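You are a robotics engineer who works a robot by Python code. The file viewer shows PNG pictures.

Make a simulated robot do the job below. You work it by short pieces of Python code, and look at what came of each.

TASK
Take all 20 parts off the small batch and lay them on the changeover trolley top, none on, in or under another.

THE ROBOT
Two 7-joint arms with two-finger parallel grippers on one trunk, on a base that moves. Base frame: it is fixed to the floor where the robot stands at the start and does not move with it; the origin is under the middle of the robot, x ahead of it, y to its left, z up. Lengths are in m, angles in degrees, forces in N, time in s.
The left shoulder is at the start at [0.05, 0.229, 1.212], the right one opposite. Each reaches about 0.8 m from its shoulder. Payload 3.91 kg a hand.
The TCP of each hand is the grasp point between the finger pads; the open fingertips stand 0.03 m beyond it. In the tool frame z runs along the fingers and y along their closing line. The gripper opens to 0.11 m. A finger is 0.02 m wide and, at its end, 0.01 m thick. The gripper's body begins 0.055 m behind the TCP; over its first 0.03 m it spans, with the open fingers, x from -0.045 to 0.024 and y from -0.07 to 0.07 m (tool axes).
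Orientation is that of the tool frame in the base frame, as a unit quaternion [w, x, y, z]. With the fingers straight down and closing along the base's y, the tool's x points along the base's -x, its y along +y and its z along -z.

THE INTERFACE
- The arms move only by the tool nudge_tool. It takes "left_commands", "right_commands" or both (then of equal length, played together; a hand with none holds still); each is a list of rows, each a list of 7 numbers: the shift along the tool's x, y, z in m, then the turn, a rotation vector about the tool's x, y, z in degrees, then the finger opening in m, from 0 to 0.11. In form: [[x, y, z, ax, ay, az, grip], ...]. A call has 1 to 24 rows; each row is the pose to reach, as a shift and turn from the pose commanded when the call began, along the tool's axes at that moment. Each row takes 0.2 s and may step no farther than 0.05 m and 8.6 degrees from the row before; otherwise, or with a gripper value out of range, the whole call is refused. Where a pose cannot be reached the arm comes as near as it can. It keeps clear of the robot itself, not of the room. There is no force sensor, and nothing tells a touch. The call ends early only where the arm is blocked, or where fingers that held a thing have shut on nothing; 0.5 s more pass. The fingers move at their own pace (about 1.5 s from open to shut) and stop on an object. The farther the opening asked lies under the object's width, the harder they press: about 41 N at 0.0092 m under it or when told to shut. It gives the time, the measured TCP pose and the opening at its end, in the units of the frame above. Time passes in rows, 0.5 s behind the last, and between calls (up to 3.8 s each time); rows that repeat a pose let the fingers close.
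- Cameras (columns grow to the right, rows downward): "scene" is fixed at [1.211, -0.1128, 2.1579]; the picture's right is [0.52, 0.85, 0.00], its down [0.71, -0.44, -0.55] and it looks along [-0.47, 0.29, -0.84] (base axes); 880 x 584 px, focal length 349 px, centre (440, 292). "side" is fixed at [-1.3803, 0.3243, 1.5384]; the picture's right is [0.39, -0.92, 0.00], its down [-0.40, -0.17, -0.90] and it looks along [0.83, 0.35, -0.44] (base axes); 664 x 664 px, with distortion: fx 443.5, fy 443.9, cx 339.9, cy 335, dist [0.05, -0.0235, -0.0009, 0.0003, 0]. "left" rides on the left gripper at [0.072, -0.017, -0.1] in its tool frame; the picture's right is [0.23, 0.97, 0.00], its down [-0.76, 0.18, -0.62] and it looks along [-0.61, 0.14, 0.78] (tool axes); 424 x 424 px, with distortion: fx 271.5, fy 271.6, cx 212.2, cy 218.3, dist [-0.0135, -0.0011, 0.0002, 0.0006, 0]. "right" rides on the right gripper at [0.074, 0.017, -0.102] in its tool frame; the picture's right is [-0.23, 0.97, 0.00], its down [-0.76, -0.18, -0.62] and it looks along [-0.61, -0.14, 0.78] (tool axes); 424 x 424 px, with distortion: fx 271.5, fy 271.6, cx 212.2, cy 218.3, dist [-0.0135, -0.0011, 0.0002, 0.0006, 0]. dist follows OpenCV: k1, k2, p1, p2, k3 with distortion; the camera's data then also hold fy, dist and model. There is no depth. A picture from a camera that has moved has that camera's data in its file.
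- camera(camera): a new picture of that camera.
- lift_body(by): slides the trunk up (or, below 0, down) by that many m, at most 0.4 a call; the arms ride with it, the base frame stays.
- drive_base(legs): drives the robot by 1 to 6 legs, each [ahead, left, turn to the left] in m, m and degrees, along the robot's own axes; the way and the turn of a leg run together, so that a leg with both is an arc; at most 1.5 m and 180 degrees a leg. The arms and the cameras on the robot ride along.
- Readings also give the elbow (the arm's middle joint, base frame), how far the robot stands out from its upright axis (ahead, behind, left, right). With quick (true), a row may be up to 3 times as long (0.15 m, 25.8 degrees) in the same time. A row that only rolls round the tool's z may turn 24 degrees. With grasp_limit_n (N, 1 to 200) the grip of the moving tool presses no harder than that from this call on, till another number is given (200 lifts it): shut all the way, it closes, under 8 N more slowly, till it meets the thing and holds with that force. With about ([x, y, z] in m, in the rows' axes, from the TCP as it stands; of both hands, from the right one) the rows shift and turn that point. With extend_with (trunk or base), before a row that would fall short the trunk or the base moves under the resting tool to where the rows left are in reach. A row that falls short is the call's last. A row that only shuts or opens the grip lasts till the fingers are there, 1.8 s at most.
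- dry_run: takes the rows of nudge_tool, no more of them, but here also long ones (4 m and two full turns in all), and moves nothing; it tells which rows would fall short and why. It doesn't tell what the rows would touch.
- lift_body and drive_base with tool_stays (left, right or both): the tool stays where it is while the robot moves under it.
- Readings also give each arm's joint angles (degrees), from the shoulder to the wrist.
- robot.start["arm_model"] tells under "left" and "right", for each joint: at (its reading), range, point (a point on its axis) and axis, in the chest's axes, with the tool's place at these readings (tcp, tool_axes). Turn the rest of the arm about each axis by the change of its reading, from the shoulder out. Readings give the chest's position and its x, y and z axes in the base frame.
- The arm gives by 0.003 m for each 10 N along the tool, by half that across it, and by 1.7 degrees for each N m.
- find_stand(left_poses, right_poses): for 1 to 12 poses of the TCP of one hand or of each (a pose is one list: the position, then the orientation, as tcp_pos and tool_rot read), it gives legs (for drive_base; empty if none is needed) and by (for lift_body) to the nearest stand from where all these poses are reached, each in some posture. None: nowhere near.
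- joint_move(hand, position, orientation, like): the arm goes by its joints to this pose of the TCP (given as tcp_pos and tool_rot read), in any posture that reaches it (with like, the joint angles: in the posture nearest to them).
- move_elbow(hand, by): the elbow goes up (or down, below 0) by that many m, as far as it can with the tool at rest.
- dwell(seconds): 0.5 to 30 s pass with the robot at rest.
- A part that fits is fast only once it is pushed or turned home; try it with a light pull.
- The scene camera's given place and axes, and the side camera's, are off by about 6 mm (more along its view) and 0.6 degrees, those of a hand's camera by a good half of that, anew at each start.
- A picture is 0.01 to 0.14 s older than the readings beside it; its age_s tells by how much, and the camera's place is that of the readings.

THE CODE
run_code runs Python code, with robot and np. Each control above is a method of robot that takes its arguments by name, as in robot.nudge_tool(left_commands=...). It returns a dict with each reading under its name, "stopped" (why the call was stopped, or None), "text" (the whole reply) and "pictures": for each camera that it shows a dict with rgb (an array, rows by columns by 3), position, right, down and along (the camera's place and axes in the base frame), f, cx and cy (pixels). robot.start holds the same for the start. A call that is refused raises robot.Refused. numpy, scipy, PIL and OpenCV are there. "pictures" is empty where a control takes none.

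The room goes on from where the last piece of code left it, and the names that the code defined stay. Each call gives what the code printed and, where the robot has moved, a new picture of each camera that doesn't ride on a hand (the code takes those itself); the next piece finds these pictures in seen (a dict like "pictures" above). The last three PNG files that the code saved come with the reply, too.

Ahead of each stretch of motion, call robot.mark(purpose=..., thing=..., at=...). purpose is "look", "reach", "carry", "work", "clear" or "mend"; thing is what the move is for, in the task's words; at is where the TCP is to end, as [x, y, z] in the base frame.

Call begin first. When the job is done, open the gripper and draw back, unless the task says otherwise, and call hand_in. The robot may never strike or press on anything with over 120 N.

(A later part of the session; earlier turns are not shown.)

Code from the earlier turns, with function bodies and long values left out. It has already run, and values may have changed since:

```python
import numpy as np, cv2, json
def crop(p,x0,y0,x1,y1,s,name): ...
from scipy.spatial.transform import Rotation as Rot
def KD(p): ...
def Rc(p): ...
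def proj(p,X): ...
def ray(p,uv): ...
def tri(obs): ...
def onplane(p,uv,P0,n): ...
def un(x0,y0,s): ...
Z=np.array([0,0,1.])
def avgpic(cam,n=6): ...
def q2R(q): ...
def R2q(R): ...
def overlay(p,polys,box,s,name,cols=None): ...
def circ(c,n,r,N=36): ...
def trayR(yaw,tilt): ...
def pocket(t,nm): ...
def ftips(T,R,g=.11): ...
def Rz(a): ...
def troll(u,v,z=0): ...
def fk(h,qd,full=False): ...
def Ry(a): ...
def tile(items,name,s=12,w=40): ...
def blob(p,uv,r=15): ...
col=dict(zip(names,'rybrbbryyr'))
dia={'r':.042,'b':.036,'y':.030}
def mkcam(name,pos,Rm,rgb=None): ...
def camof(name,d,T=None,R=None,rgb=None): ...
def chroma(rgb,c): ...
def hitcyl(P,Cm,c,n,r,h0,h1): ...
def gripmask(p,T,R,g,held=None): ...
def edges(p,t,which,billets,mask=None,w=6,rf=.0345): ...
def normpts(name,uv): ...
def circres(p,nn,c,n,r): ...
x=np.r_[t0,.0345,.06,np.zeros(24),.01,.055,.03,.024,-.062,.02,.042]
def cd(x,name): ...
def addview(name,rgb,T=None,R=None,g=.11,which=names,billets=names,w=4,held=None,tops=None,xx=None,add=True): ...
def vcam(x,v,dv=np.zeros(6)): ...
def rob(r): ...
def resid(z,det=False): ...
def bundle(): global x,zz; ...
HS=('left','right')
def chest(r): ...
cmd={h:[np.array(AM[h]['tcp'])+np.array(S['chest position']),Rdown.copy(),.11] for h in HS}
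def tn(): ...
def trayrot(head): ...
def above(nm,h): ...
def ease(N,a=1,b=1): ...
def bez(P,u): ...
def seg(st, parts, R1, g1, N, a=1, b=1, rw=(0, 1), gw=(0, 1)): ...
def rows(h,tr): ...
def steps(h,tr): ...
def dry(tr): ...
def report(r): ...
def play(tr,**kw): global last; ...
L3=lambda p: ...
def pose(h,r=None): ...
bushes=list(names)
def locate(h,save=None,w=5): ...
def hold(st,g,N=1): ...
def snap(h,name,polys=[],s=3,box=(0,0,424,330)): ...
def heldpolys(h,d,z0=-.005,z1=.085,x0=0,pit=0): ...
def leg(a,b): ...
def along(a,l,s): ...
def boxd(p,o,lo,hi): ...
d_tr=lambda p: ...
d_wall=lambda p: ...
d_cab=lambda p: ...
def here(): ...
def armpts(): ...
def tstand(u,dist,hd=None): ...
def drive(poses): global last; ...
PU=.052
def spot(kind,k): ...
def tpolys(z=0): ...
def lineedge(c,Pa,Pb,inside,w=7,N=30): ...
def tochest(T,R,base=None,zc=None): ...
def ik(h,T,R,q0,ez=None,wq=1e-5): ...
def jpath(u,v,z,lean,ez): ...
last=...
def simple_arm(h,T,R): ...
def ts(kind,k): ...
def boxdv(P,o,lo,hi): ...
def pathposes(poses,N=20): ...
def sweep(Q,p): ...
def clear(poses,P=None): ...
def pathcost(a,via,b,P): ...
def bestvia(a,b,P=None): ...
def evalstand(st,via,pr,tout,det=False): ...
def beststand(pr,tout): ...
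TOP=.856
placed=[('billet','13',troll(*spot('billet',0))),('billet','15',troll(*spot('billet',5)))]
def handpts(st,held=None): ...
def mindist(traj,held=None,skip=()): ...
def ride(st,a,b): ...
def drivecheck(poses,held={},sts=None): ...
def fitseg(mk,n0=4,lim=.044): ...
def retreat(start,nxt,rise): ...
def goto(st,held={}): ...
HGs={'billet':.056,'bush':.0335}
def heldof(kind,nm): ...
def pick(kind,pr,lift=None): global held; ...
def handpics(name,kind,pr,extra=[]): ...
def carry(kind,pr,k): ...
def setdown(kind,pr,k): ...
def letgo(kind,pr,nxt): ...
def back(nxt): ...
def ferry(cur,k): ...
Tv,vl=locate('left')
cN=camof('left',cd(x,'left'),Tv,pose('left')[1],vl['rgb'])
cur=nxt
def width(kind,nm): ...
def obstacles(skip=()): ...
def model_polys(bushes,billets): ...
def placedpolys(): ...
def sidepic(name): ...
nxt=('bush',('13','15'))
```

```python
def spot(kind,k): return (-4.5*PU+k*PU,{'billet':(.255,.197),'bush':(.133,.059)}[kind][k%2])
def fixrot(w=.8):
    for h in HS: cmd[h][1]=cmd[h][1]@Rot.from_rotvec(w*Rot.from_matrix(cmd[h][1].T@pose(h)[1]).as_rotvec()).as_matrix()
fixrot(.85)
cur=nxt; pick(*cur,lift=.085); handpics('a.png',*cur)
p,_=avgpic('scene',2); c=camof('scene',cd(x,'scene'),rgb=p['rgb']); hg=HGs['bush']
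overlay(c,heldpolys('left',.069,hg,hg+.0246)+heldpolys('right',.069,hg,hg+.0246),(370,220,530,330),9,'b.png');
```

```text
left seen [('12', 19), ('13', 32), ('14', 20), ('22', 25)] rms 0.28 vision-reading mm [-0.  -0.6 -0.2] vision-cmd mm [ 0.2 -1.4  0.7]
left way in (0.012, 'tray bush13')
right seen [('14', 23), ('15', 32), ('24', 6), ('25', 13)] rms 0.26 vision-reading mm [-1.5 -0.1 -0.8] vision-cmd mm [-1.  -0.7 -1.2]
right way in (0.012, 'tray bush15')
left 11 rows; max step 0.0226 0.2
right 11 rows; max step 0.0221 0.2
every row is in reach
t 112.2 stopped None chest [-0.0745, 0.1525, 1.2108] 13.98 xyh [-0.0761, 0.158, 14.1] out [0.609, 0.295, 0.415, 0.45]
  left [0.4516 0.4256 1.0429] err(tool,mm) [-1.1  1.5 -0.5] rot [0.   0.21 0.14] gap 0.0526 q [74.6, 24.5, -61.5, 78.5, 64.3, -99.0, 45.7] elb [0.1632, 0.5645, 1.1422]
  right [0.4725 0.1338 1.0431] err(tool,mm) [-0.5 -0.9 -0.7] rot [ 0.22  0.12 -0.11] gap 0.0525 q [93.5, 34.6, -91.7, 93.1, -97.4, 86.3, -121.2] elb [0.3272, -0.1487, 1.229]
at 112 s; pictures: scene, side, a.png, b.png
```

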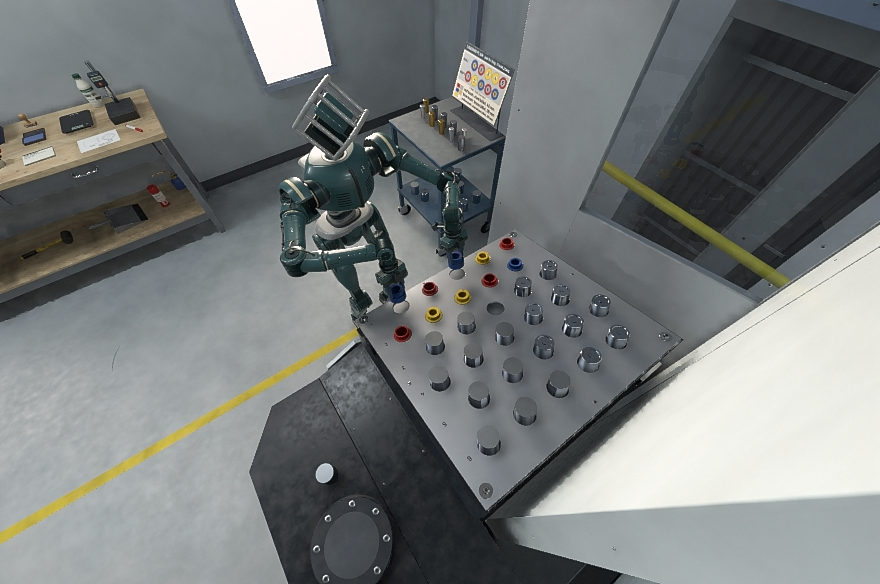

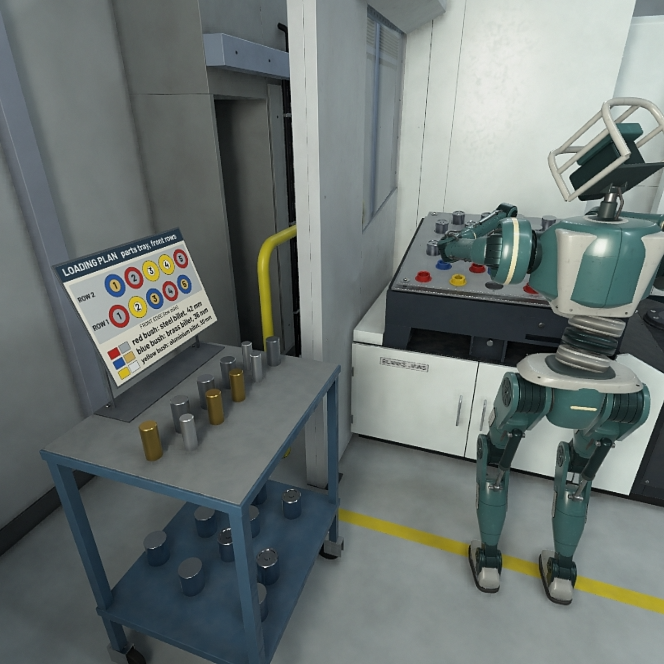

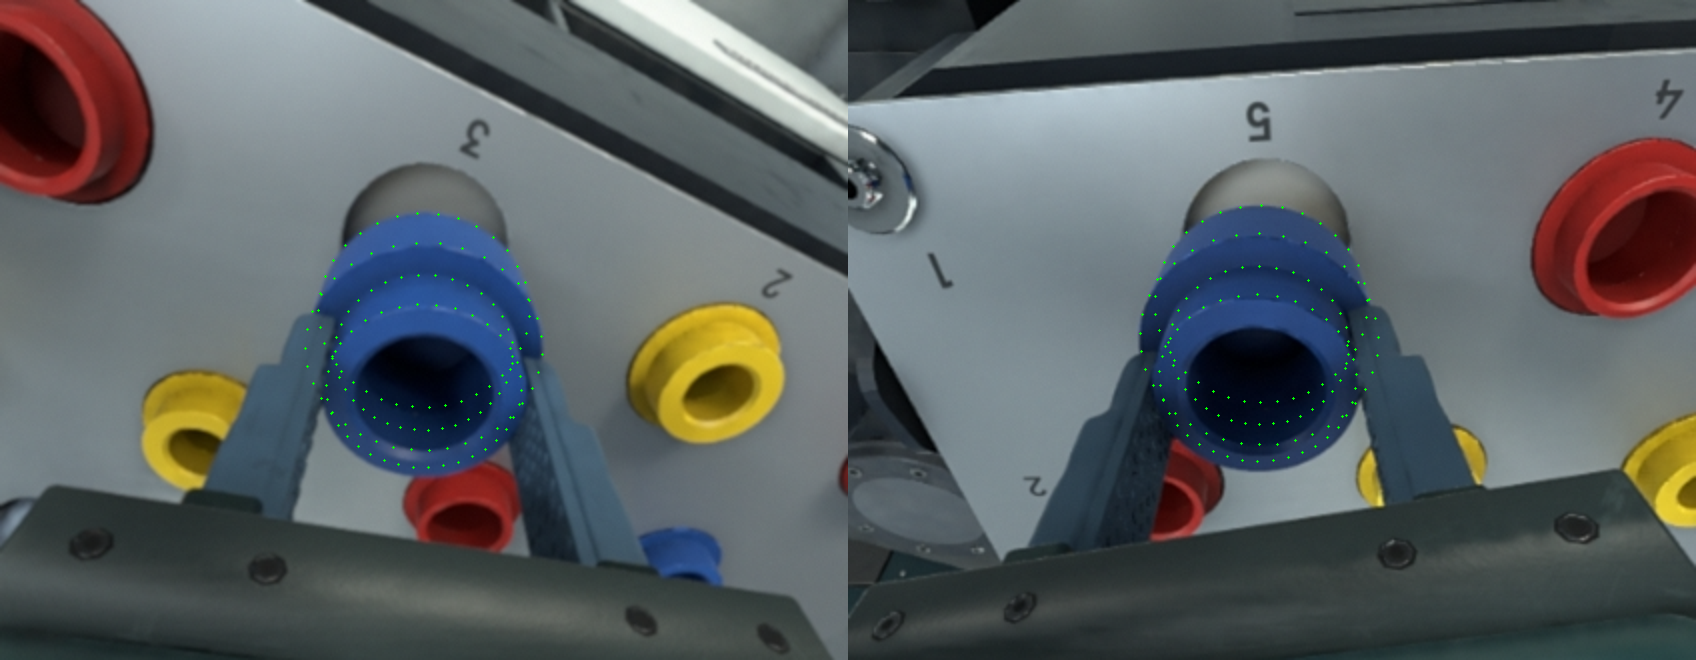

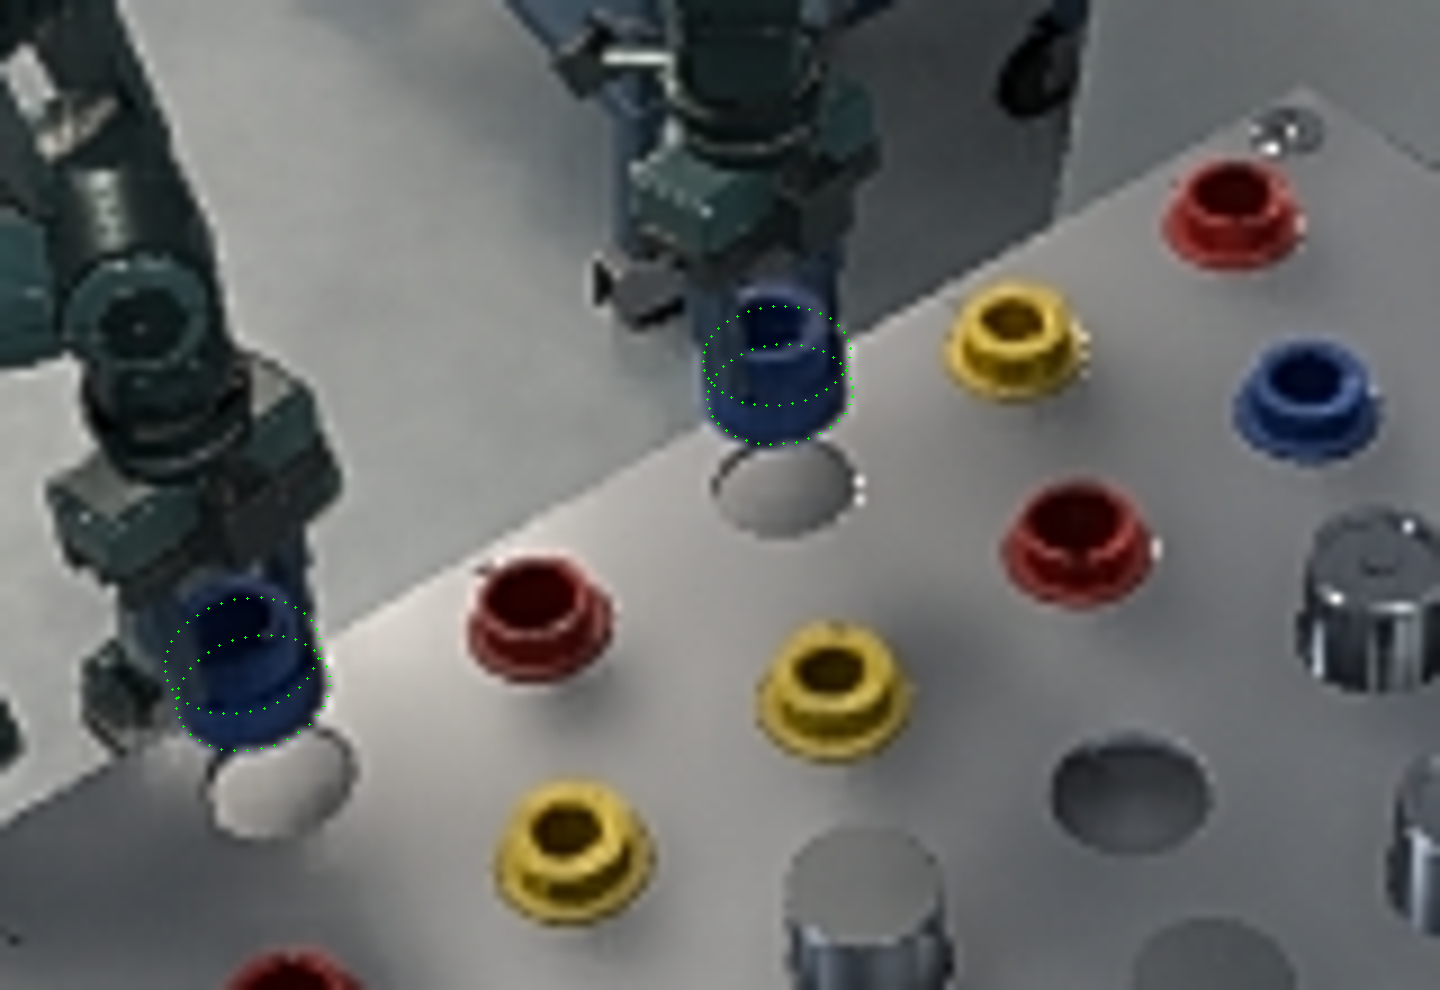

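```python
carry(*cur,0)
for h,nm in zip(HS,cur[1]): assert abs(last[h+'_finger_gap']-width(cur[0],nm))<.003
handpics('a.png',*cur,placedpolys()+tpolys())
dz=setdown(*cur,0); handpics('b.png',*cur,tpolys())
```

```text
via [-0.332  0.27  54.006] clear [0.12  0.183 0.125] legs [[-0.15, 0.25, 40.03], [0.01, 0.29, 40.14]]
on the drive [(0.042, 'billet15'), (0.047, 'tray bush14')]
drove 5.6 s; off [ 0.0028 -0.0011  0.1169]
t 117.8 stopped None chest [-0.599, 0.3515, 1.2114] 94.27 xyh [-0.5998, 0.351, 94.1] out [0.609, 0.295, 0.415, 0.452]
  left [-0.777   0.9135  1.0419] err(tool,mm) [ 1.9 -0.7  0. ] rot [-0.03  0.31  0.13] gap 0.0526 q [74.6, 24.6, -61.5, 78.7, 64.4, -99.0, 45.8] elb [-0.9644, 0.6569, 1.1406]
  right [-0.4873  0.8869  1.0414] err(tool,mm) [ 0.5 -1.8  0.9] rot [-0.21  0.14 -0.02] gap 0.0525 q [93.4, 34.8, -91.6, 93.1, -97.3, 86.1, -121.4] elb [-0.2359, 0.6953, 1.2264]
way down 0.03 [(0.02, 'billet12'), (0.065, 'billet23')]
left 8 rows; max step 0.0286 3.2
right 8 rows; max step 0.0334 3.2
every row is in reach
t 119.5 stopped None chest [-0.6006, 0.3498, 1.2102] 94.28 xyh [-0.6001, 0.351, 94.1] out [0.603, 0.295, 0.421, 0.406]
  left [-0.8132  0.8925  0.9204] err(tool,mm) [-0.8  0.1 -6.7] rot [-0.08  0.08  0.13] gap 0.0526 q [64.2, 25.8, -64.2, 71.0, 63.8, -94.7, 38.7] elb [-0.9718, 0.6355, 1.0968]
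  right [-0.5491  0.835   0.9211] err(tool,mm) [ 1.7  0.9 -7.4] rot [0.16 0.17 0.22] gap 0.0525 q [80.8, 25.2, -95.7, 88.3, -98.0, 80.4, -115.7] elb [-0.2829, 0.7129, 1.1621]
stopped above aim by mm [6.7 7.4]
at 120 s; pictures: scene, side, a.png, b.png
```

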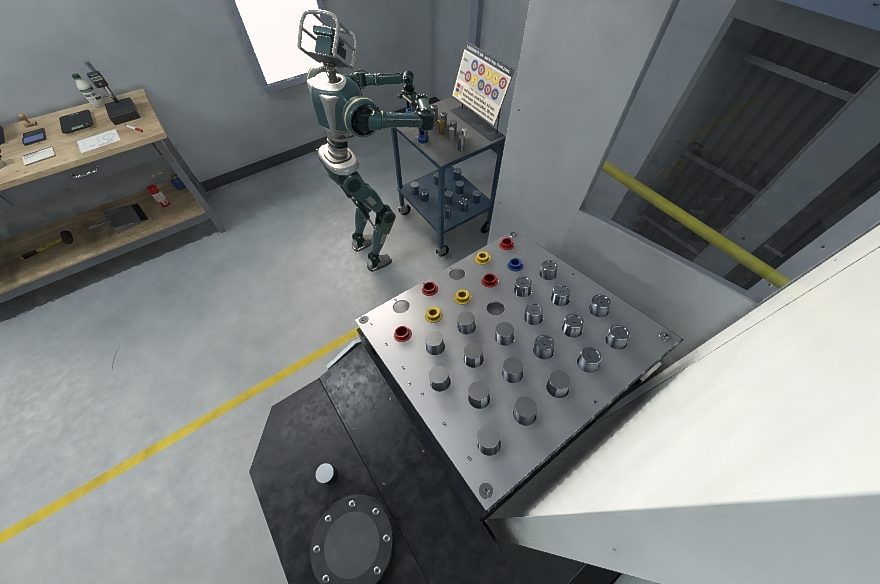

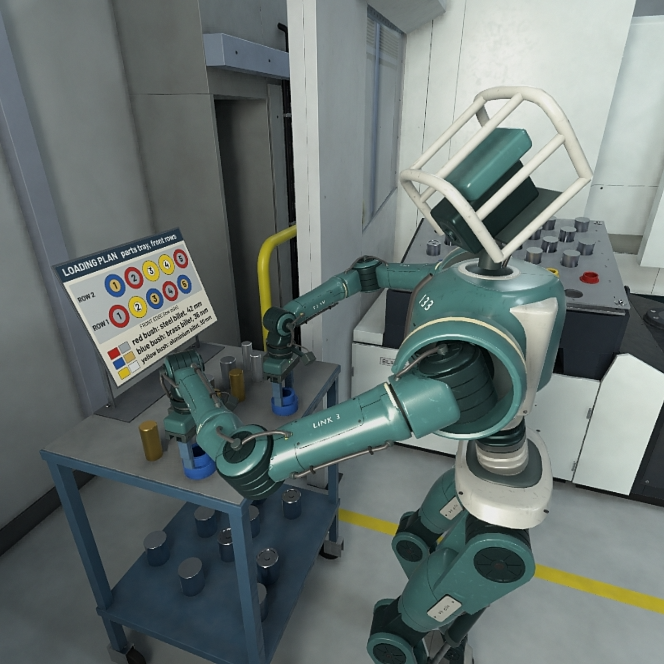

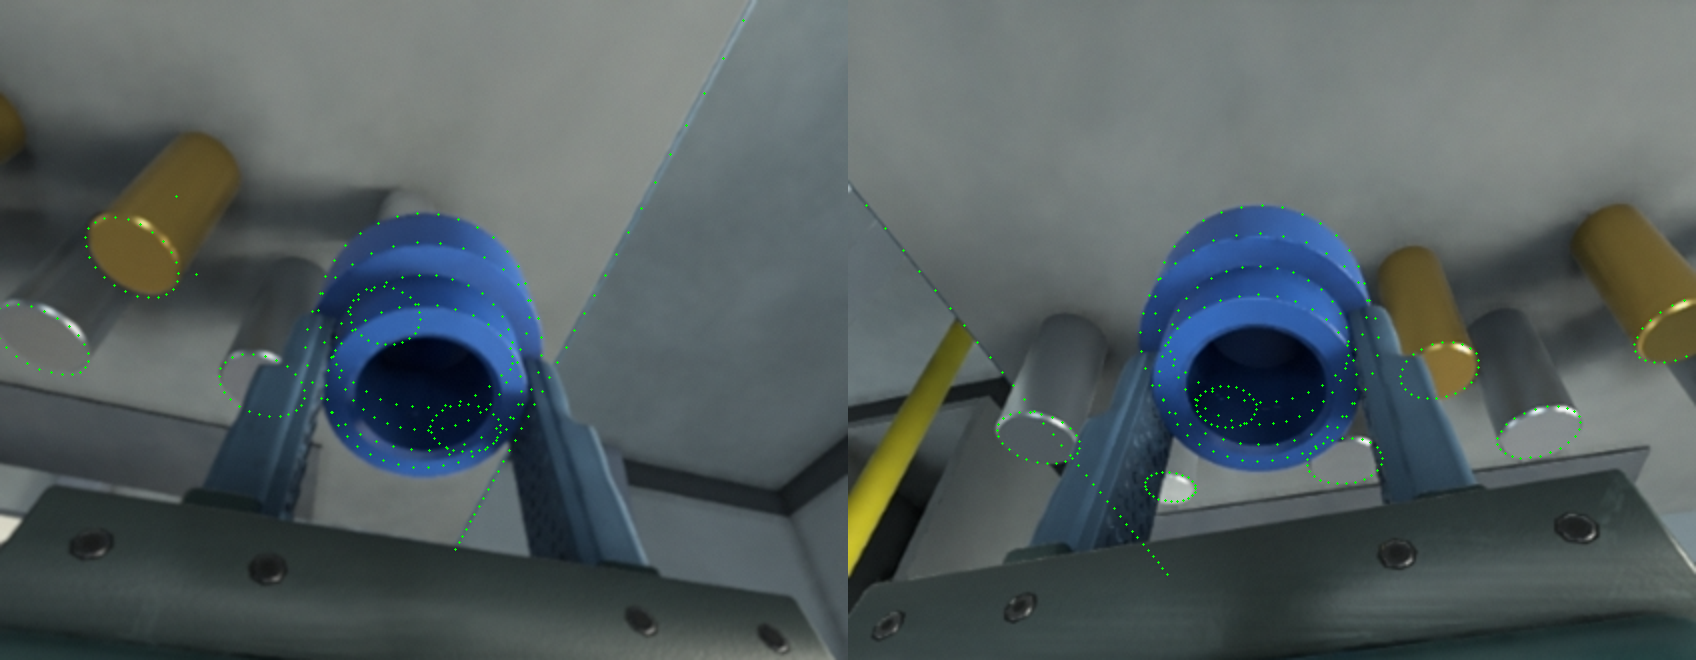

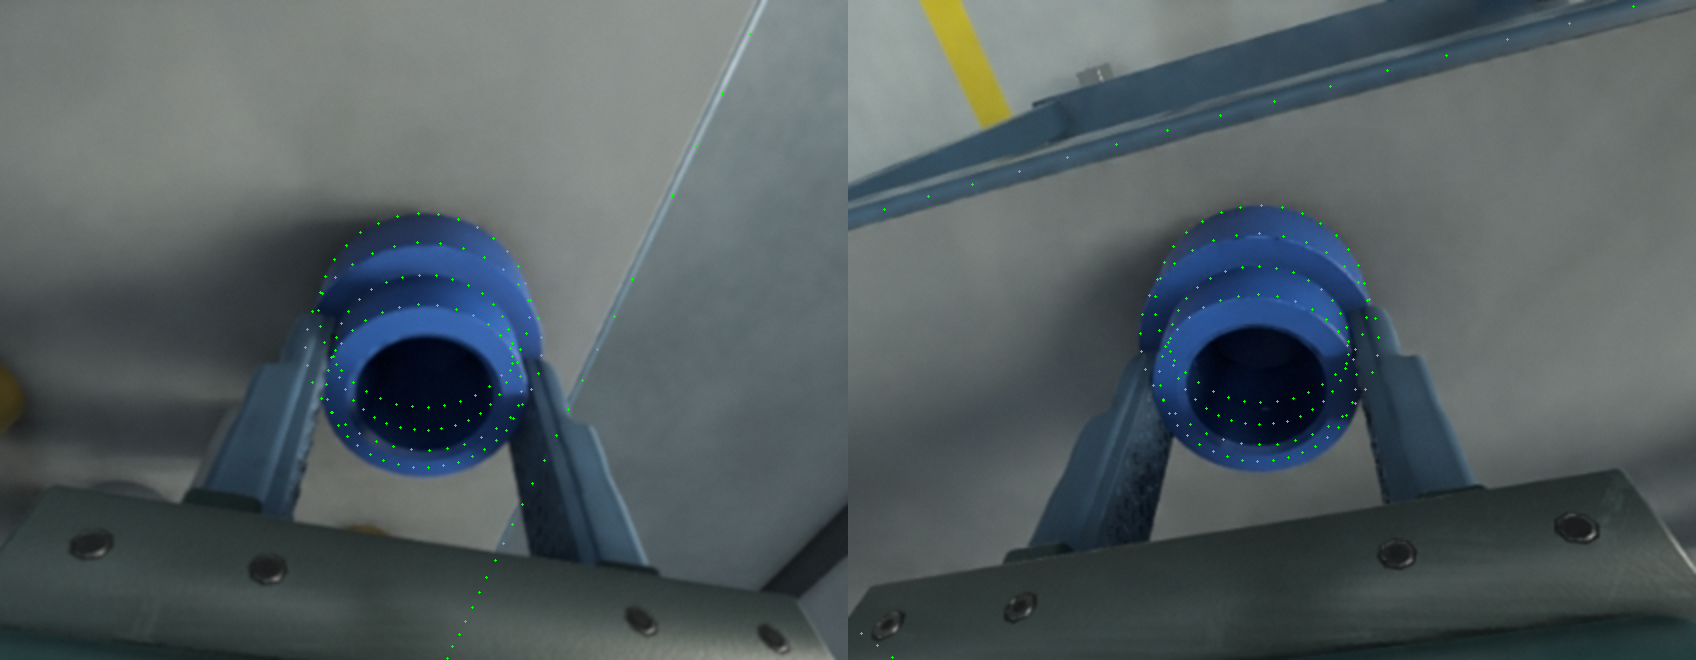

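```python
ZC=.8862
def heldof(kind,nm): return (.054,.035,HGs[kind]+.03)
def obstacles(skip=()):
    O=[]; n=tn()
    for k,nm,P in placed:
        c=np.array([P[0],P[1],TOP]); O+=[(k+nm,c,Z,dia[col[nm]]/2,.085)] if k=='billet' else [(k+nm,c,Z,.035,.029),(k+nm,c,Z,.027,.05)]
    for nm in bushes: O.append(('tray bush'+nm,above(nm,0),n,.027,.02))
    for c in '1245': O.append(('big3'+c,above('3'+c,0),n,.035,.062))
    return O
def placedpolys():
    pol=[]
    for k,nm,P in placed:
        c=np.array([P[0],P[1],TOP]); pol+=[circ(c+.085*Z,Z,dia[col[nm]]/2,24)] if k=='billet' else [circ(c+.05*Z,Z,.027,24)]
    return pol
def letgo(kind,pr,nxt,ease_=0):
    o={}
    for h in HS:
        s=[cmd[h][0]+[0,0,ease_],cmd[h][1],cmd[h][2]]; o[h]=([s] if ease_ else [])+hold(s,.076)
    t=retreat({h:o[h][-1] for h in HS},nxt,.06); tr={h:o[h]+t[h] for h in HS}
    for h in HS:
        for s in t[h]: s[2]=.076
    d=[mindist(t[h][1:]) for h in HS]; print('way up',d); assert min(v[0] for v in d)>=.008
    r=dry(tr); assert r['text'].startswith('every row')
    robot.mark(purpose='clear',thing='two bushes on the changeover trolley top',at=L3(tr['left'][-1][0]))
    r=play(tr); assert not r['stopped']
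nxt=('bush',('12','14')); letgo(*cur,nxt,.006); back(nxt); sidepic('c.png')
```

```text
way up [(0.035, 'bush13'), (0.037, 'bush15')]
left 8 rows; max step 0.0315 3.4
right 8 rows; max step 0.033 3.4
every row is in reach
t 122.0 stopped None chest [-0.6017, 0.3515, 1.2103] 94.29 xyh [-0.6001, 0.351, 94.1] out [0.62, 0.295, 0.401, 0.463]
  left [-0.7655  0.9257  1.029 ] err(tool,mm) [ 0.1  1.7 -1.1] rot [ 0.13  0.3  -0.05] gap 0.0764 q [73.6, 21.6, -61.0, 74.2, 63.4, -96.9, 44.4] elb [-0.9535, 0.6588, 1.1363]
  right [-0.4832  0.8551  1.0275] err(tool,mm) [0.7 0.9 0.4] rot [-0.09  0.06  0.14] gap 0.0765 q [92.1, 37.6, -91.9, 101.1, -99.3, 87.4, -116.1] elb [-0.2203, 0.6884, 1.2189]
via [-0.326  0.248 53.991] clear [0.121 0.156 0.125] legs [[-0.02, -0.3, -40.3], [0.21, -0.18, -31.53]]
on the drive [(0.054, 'billet21'), (0.056, 'tray bush14')]
drove 5.3 s; off [-0.0004 -0.0005 -0.2604]
t 127.3 stopped None chest [-0.0537, 0.2334, 1.2097] 22.2 xyh [-0.0543, 0.2338, 22.0] out [0.62, 0.295, 0.401, 0.462]
  left [0.4423 0.5678 1.0283] err(tool,mm) [-0.5  3.5 -0.4] rot [ 0.04  0.26 -0.05] gap 0.0764 q [73.5, 21.7, -61.0, 74.3, 63.4, -96.8, 44.4] elb [0.1335, 0.6604, 1.1335]
  right [0.4617 0.2774 1.0277] err(tool,mm) [0.1 2.6 0.2] rot [-0.04  0.13  0.08] gap 0.0765 q [92.1, 37.5, -92.0, 101.0, -99.3, 87.5, -116.1] elb [0.3821, -0.0241, 1.2186]
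left seen [('11', 18), ('12', 30), ('21', 21), ('22', 8)] rms 0.3 vision-reading mm [ 0.3 -1.  -0.1] vision-cmd mm [-0.6  2.5  0.2]
right seen [('14', 31), ('23', 9), ('24', 11), ('25', 18)] rms 0.23 vision-reading mm [ 0.5  0.2 -1.2] vision-cmd mm [-0.6  2.6 -1.6]
at 127 s; pictures: scene, side, b.png, c.png
```

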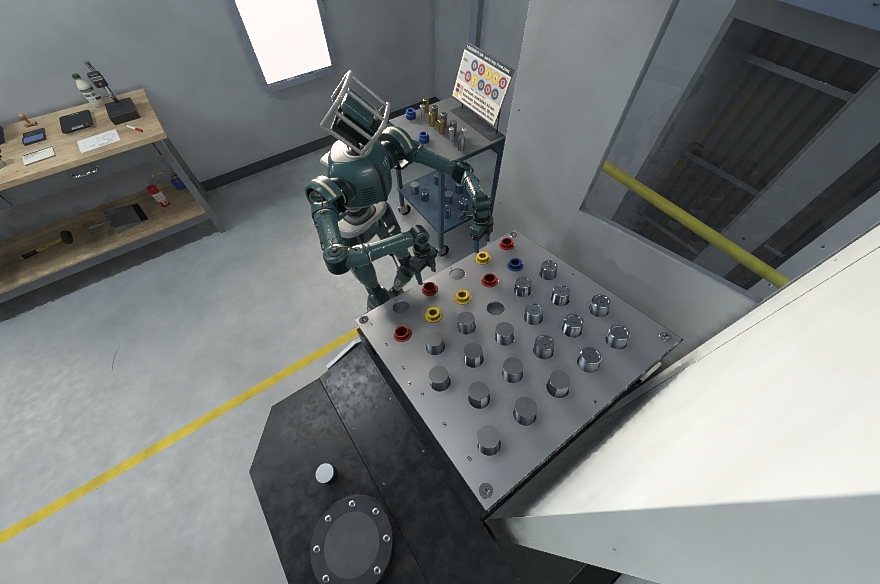

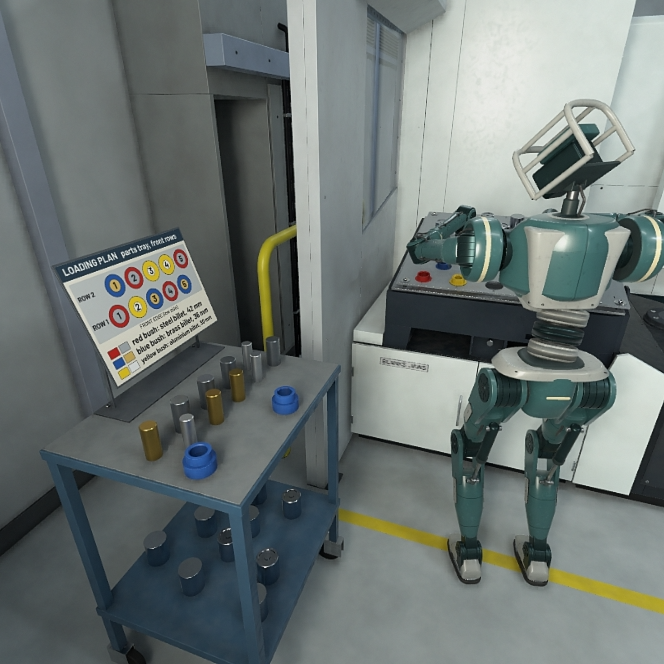

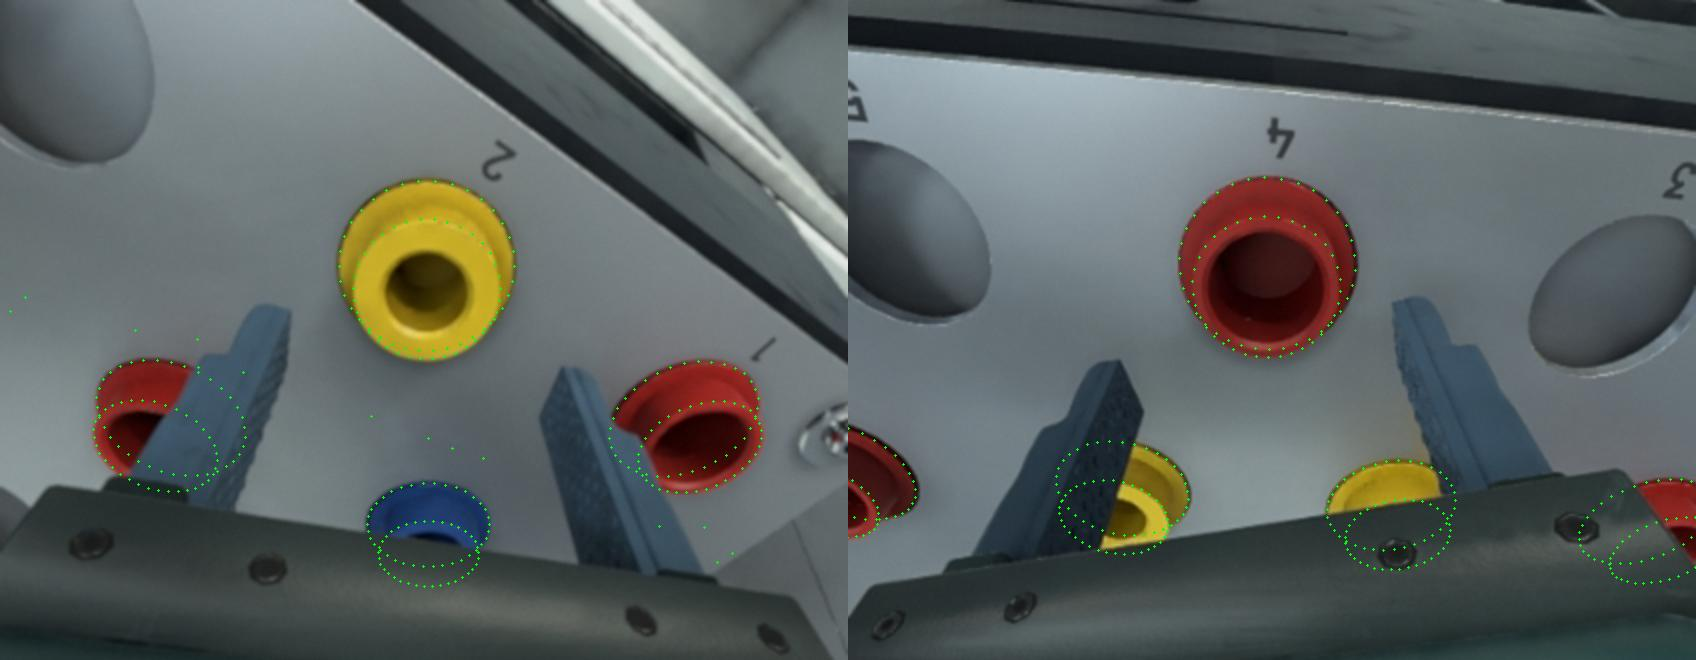

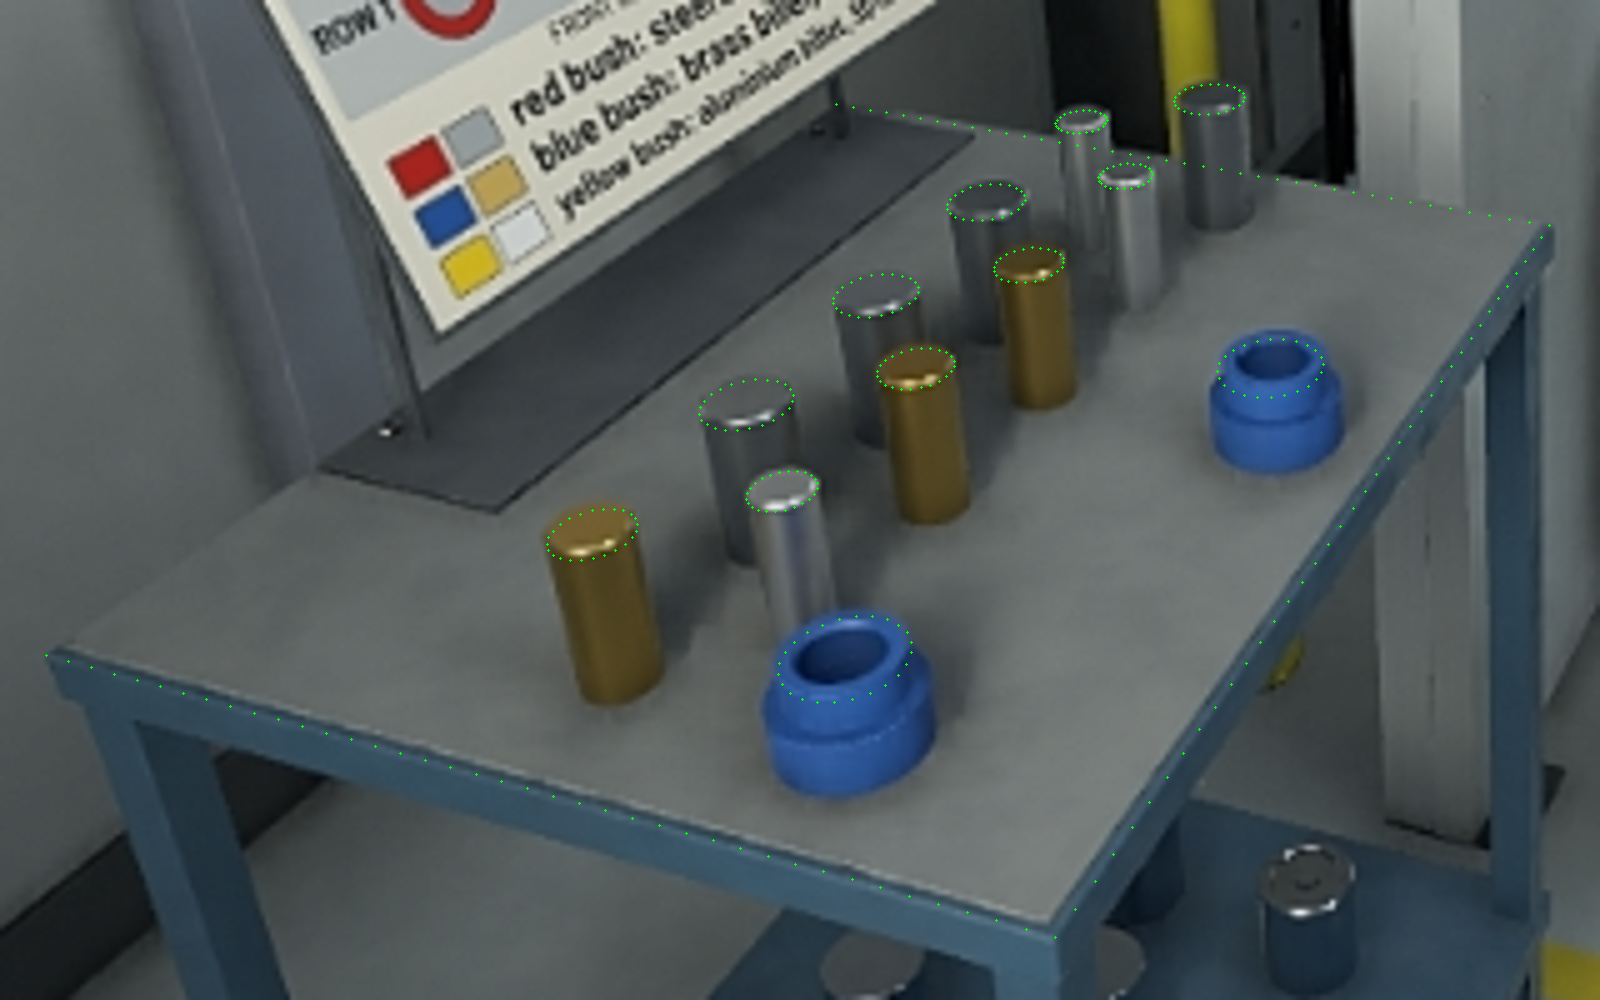

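```python
def ferry(cur,k):
    fixrot(.5); pick(*cur,lift=.09); carry(*cur,k)
    for h,nm in zip(HS,cur[1]): assert abs(last[h+'_finger_gap']-width(cur[0],nm))<.003
    handpics('a.png',*cur,placedpolys())
    dz=setdown(*cur,k); handpics('b.png',*cur)
cur=nxt; ferry(cur,1)
```

```text
left seen [('11', 18), ('12', 30), ('21', 21), ('22', 8)] rms 0.29 vision-reading mm [ 0.3 -1.  -0.1] vision-cmd mm [-0.6  2.5  0.2]
left way in (0.011, 'tray bush12')
right seen [('14', 31), ('23', 9), ('24', 11), ('25', 18)] rms 0.24 vision-reading mm [ 0.5  0.2 -1.3] vision-cmd mm [-0.6  2.6 -1.6]
right way in (0.011, 'tray bush14')
left 11 rows; max step 0.023 0.1
right 11 rows; max step 0.023 0.0
every row is in reach
t 131.3 stopped None chest [-0.0537, 0.2338, 1.2108] 22.19 xyh [-0.0539, 0.2337, 22.0] out [0.617, 0.295, 0.404, 0.46]
  left [0.4404 0.57   1.0479] err(tool,mm) [-1.4  1.1 -0.5] rot [0.12 0.17 0.07] gap 0.0532 q [74.9, 22.1, -60.0, 75.2, 64.3, -99.0, 44.6] elb [0.1302, 0.6663, 1.1457]
  right [0.4615 0.2786 1.0475] err(tool,mm) [-0.7 -0.9 -0.1] rot [-0.02  0.26  0.08] gap 0.053 q [93.4, 37.3, -90.2, 100.9, -97.8, 89.7, -116.4] elb [0.3841, -0.0225, 1.2263]
via [-0.297  0.248 52.745] clear [0.12  0.156 0.125] legs [[-0.19, 0.16, 30.55], [0.02, 0.3, 41.41]]
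on the drive [(0.041, 'billet21'), (0.08, 'billet23')]
drove 5.1 s; off [ 0.0039  0.0007 -0.073 ]
t 136.4 stopped None chest [-0.5668, 0.3555, 1.2099] 94.08 xyh [-0.575, 0.3578, 94.2] out [0.617, 0.295, 0.403, 0.46]
  left [-0.7338  0.9289  1.0458] err(tool,mm) [-0.4  2.4  1.3] rot [0.01 0.31 0.09] gap 0.0532 q [74.9, 22.0, -60.0, 75.0, 64.2, -99.0, 44.5] elb [-0.9203, 0.67, 1.1415]
  right [-0.4519  0.8581  1.0477] err(tool,mm) [ 0.   1.8 -0.6] rot [-0.15  0.3   0.11] gap 0.053 q [93.4, 37.2, -90.2, 100.9, -97.8, 89.8, -116.3] elb [-0.1908, 0.6909, 1.2273]
way down 0.03 [(0.021, 'bush13'), (0.021, 'bush15')]
left 8 rows; max step 0.0383 3.2
right 8 rows; max step 0.0329 3.2
every row is in reach
t 138.2 stopped None chest [-0.5692, 0.3559, 1.2111] 94.09 xyh [-0.5752, 0.3578, 94.2] out [0.602, 0.295, 0.457, 0.379]
  left [-0.757   0.8212  0.9221] err(tool,mm) [ 0.4  1.2 -3.2] rot [0.16 0.17 0.1 ] gap 0.0532 q [60.5, 33.8, -67.3, 93.8, 66.3, -96.2, 53.8] elb [-0.9734, 0.6165, 1.086]
  right [-0.5026  0.9153  0.9218] err(tool,mm) [-1.1  0.7 -2.9] rot [0.08 0.08 0.19] gap 0.053 q [80.4, 19.7, -93.0, 67.8, -95.9, 81.0, -131.0] elb [-0.2775, 0.724, 1.1594]
stopped above aim by mm [3.2 2.9]
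at 138 s; pictures: scene, side, a.png, b.png
```

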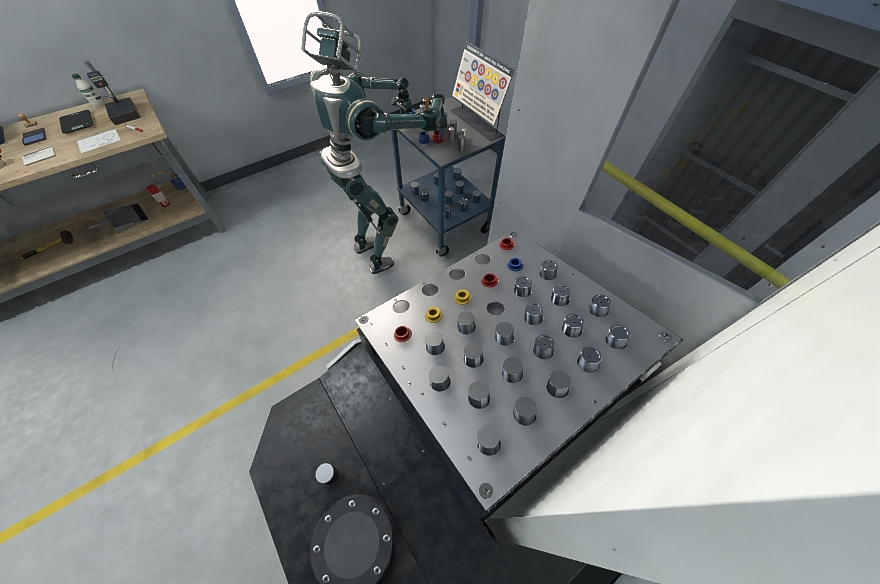

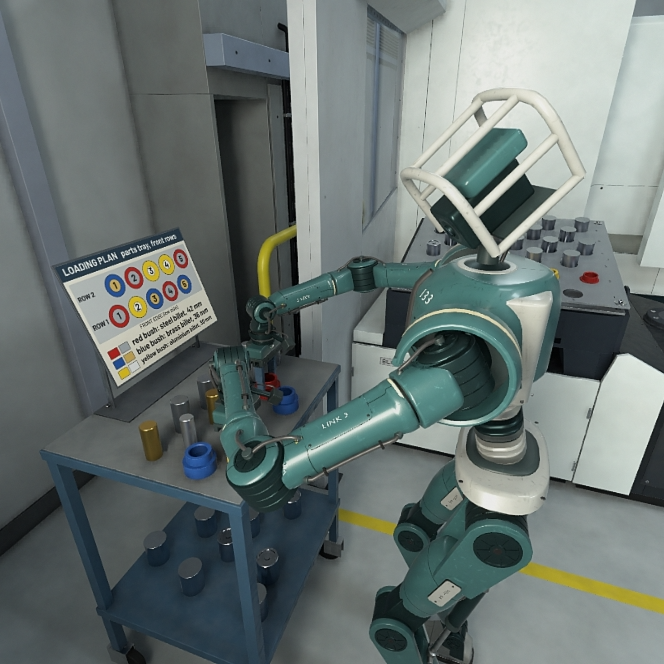

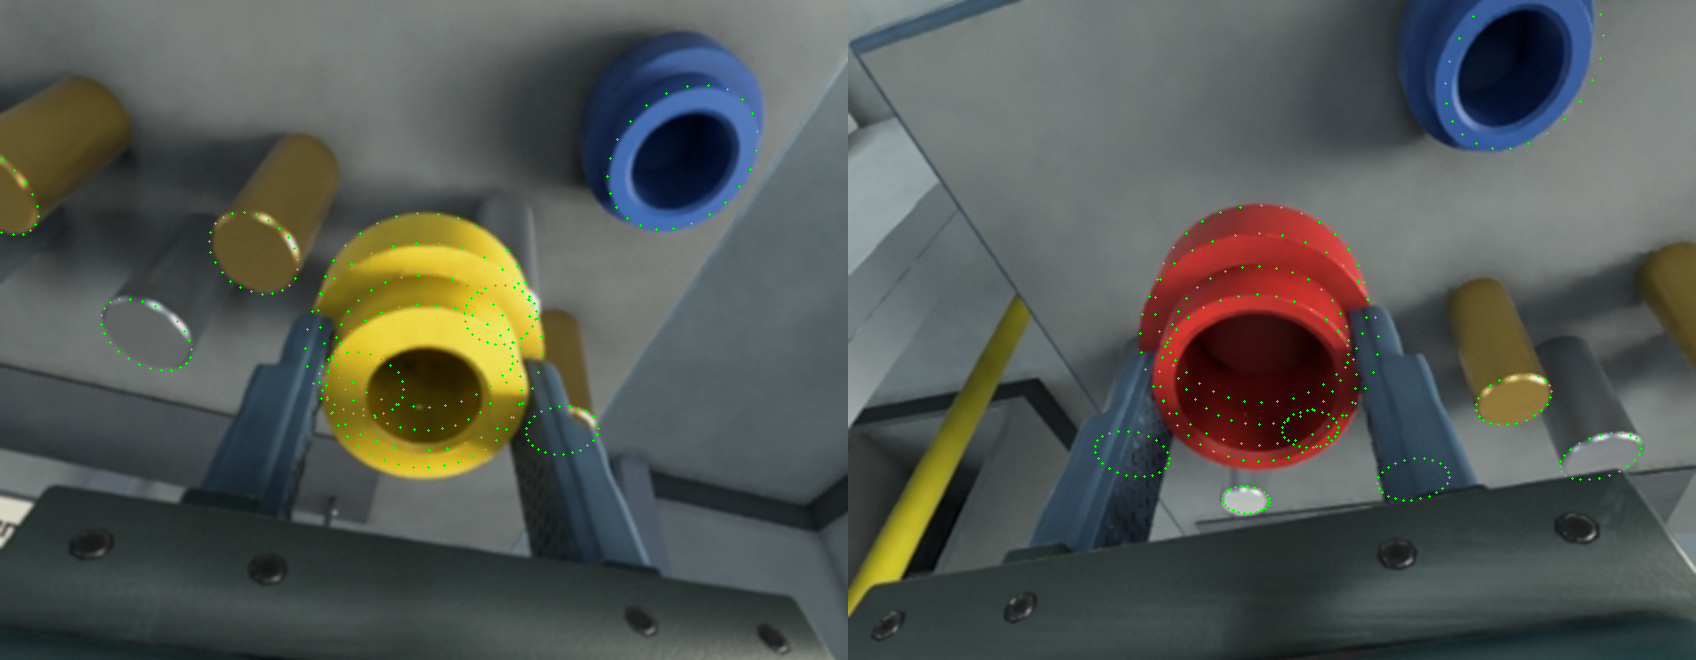

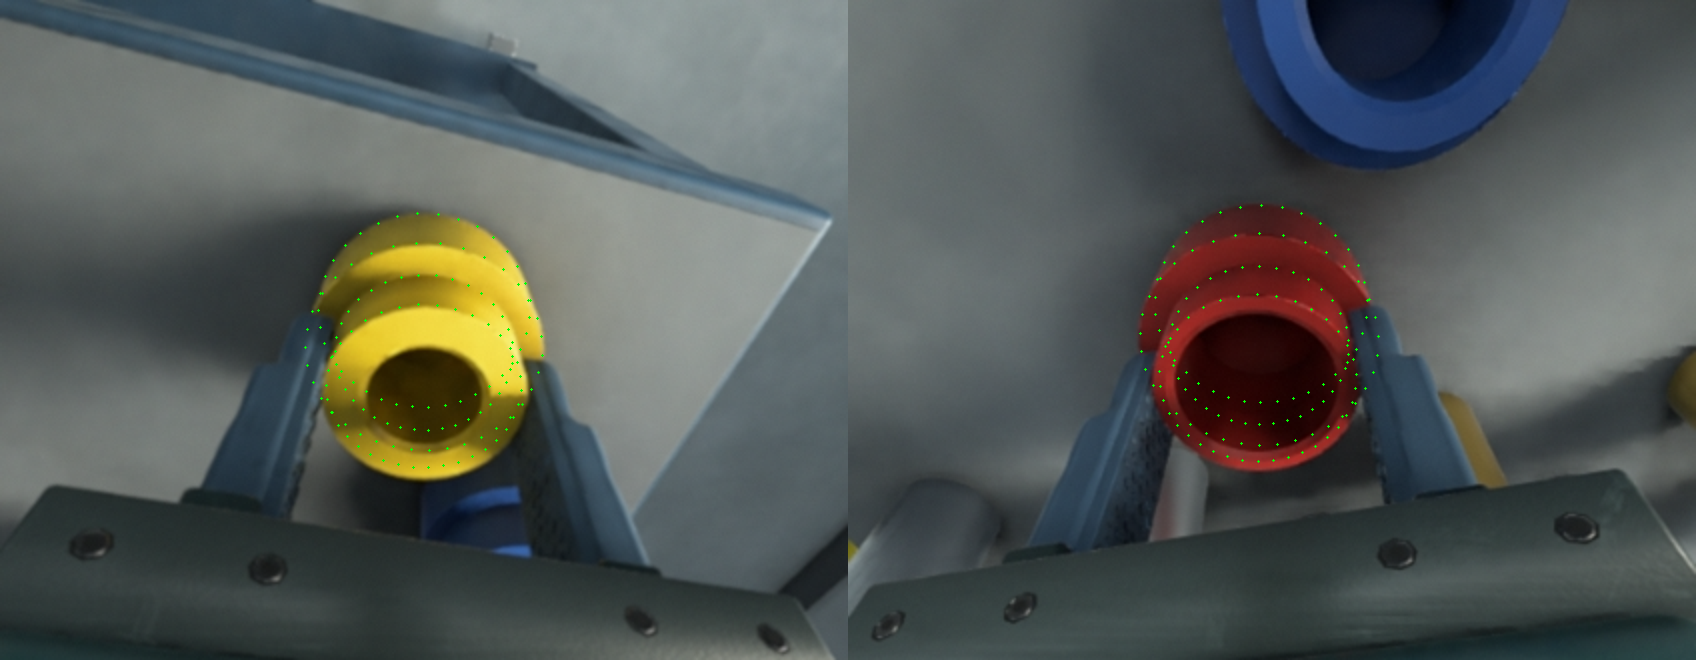

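```python
ZC=.887
nxt=('bush',('11','23')); letgo(*cur,nxt); back(nxt); sidepic('c.png')
```

```text
way up [(0.034, 'bush12'), (0.037, 'billet15')]
left 8 rows; max step 0.0339 2.9
right 8 rows; max step 0.0407 2.9
every row is in reach
t 140.7 stopped None chest [-0.5691, 0.3563, 1.2115] 94.09 xyh [-0.5752, 0.3578, 94.2] out [0.615, 0.295, 0.426, 0.494]
  left [-0.7572  0.9237  1.0285] err(tool,mm) [ 0.   1.5 -0.6] rot [0.19 0.54 0.06] gap 0.0759 q [73.4, 26.6, -61.6, 76.6, 67.6, -95.4, 42.9] elb [-0.943, 0.655, 1.1373]
  right [-0.3801  0.8889  1.0513] err(tool,mm) [-0.3  1.1  1.2] rot [-0.02 -0.03  0.18] gap 0.076 q [93.5, 44.5, -89.8, 96.2, -98.2, 90.3, -128.3] elb [-0.1579, 0.6694, 1.2257]
via [-0.229  0.218 52.517] clear [0.119 0.075 0.125] legs [[-0.04, -0.37, -41.57], [0.23, -0.13, -19.72]]
on the drive [(0.053, 'billet21'), (0.056, 'tray bush23')]
drove 5.6 s; off [-0.0019 -0.006  -0.4222]
t 146.3 stopped None chest [0.0225, 0.2709, 1.2115] 32.38 xyh [0.019, 0.2699, 32.4] out [0.615, 0.295, 0.427, 0.494]
  left [0.4344 0.7074 1.0275] err(tool,mm) [-2.   2.5  0.7] rot [ 0.13  0.36 -0.08] gap 0.0759 q [73.3, 26.7, -61.6, 76.8, 67.5, -95.2, 43.0] elb [0.1058, 0.7433, 1.1346]
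  right [0.5812 0.3596 1.0534] err(tool,mm) [-2.2  3.1 -0.8] rot [ 0.03 -0.03  0.17] gap 0.076 q [93.5, 44.4, -89.9, 96.1, -98.1, 90.4, -128.2] elb [0.4974, 0.0598, 1.228]
left seen [('11', 32), ('21', 14)] rms 0.28 vision-reading mm [-0.6 -1.   0. ] vision-cmd mm [-0.1  2.2 -0.5]
right seen [('22', 19), ('23', 30), ('24', 25)] rms 0.27 vision-reading mm [-0.6 -1.8 -2. ] vision-cmd mm [-0.6  2.1 -1.1]
at 146 s; pictures: scene, side, b.png, c.png
```

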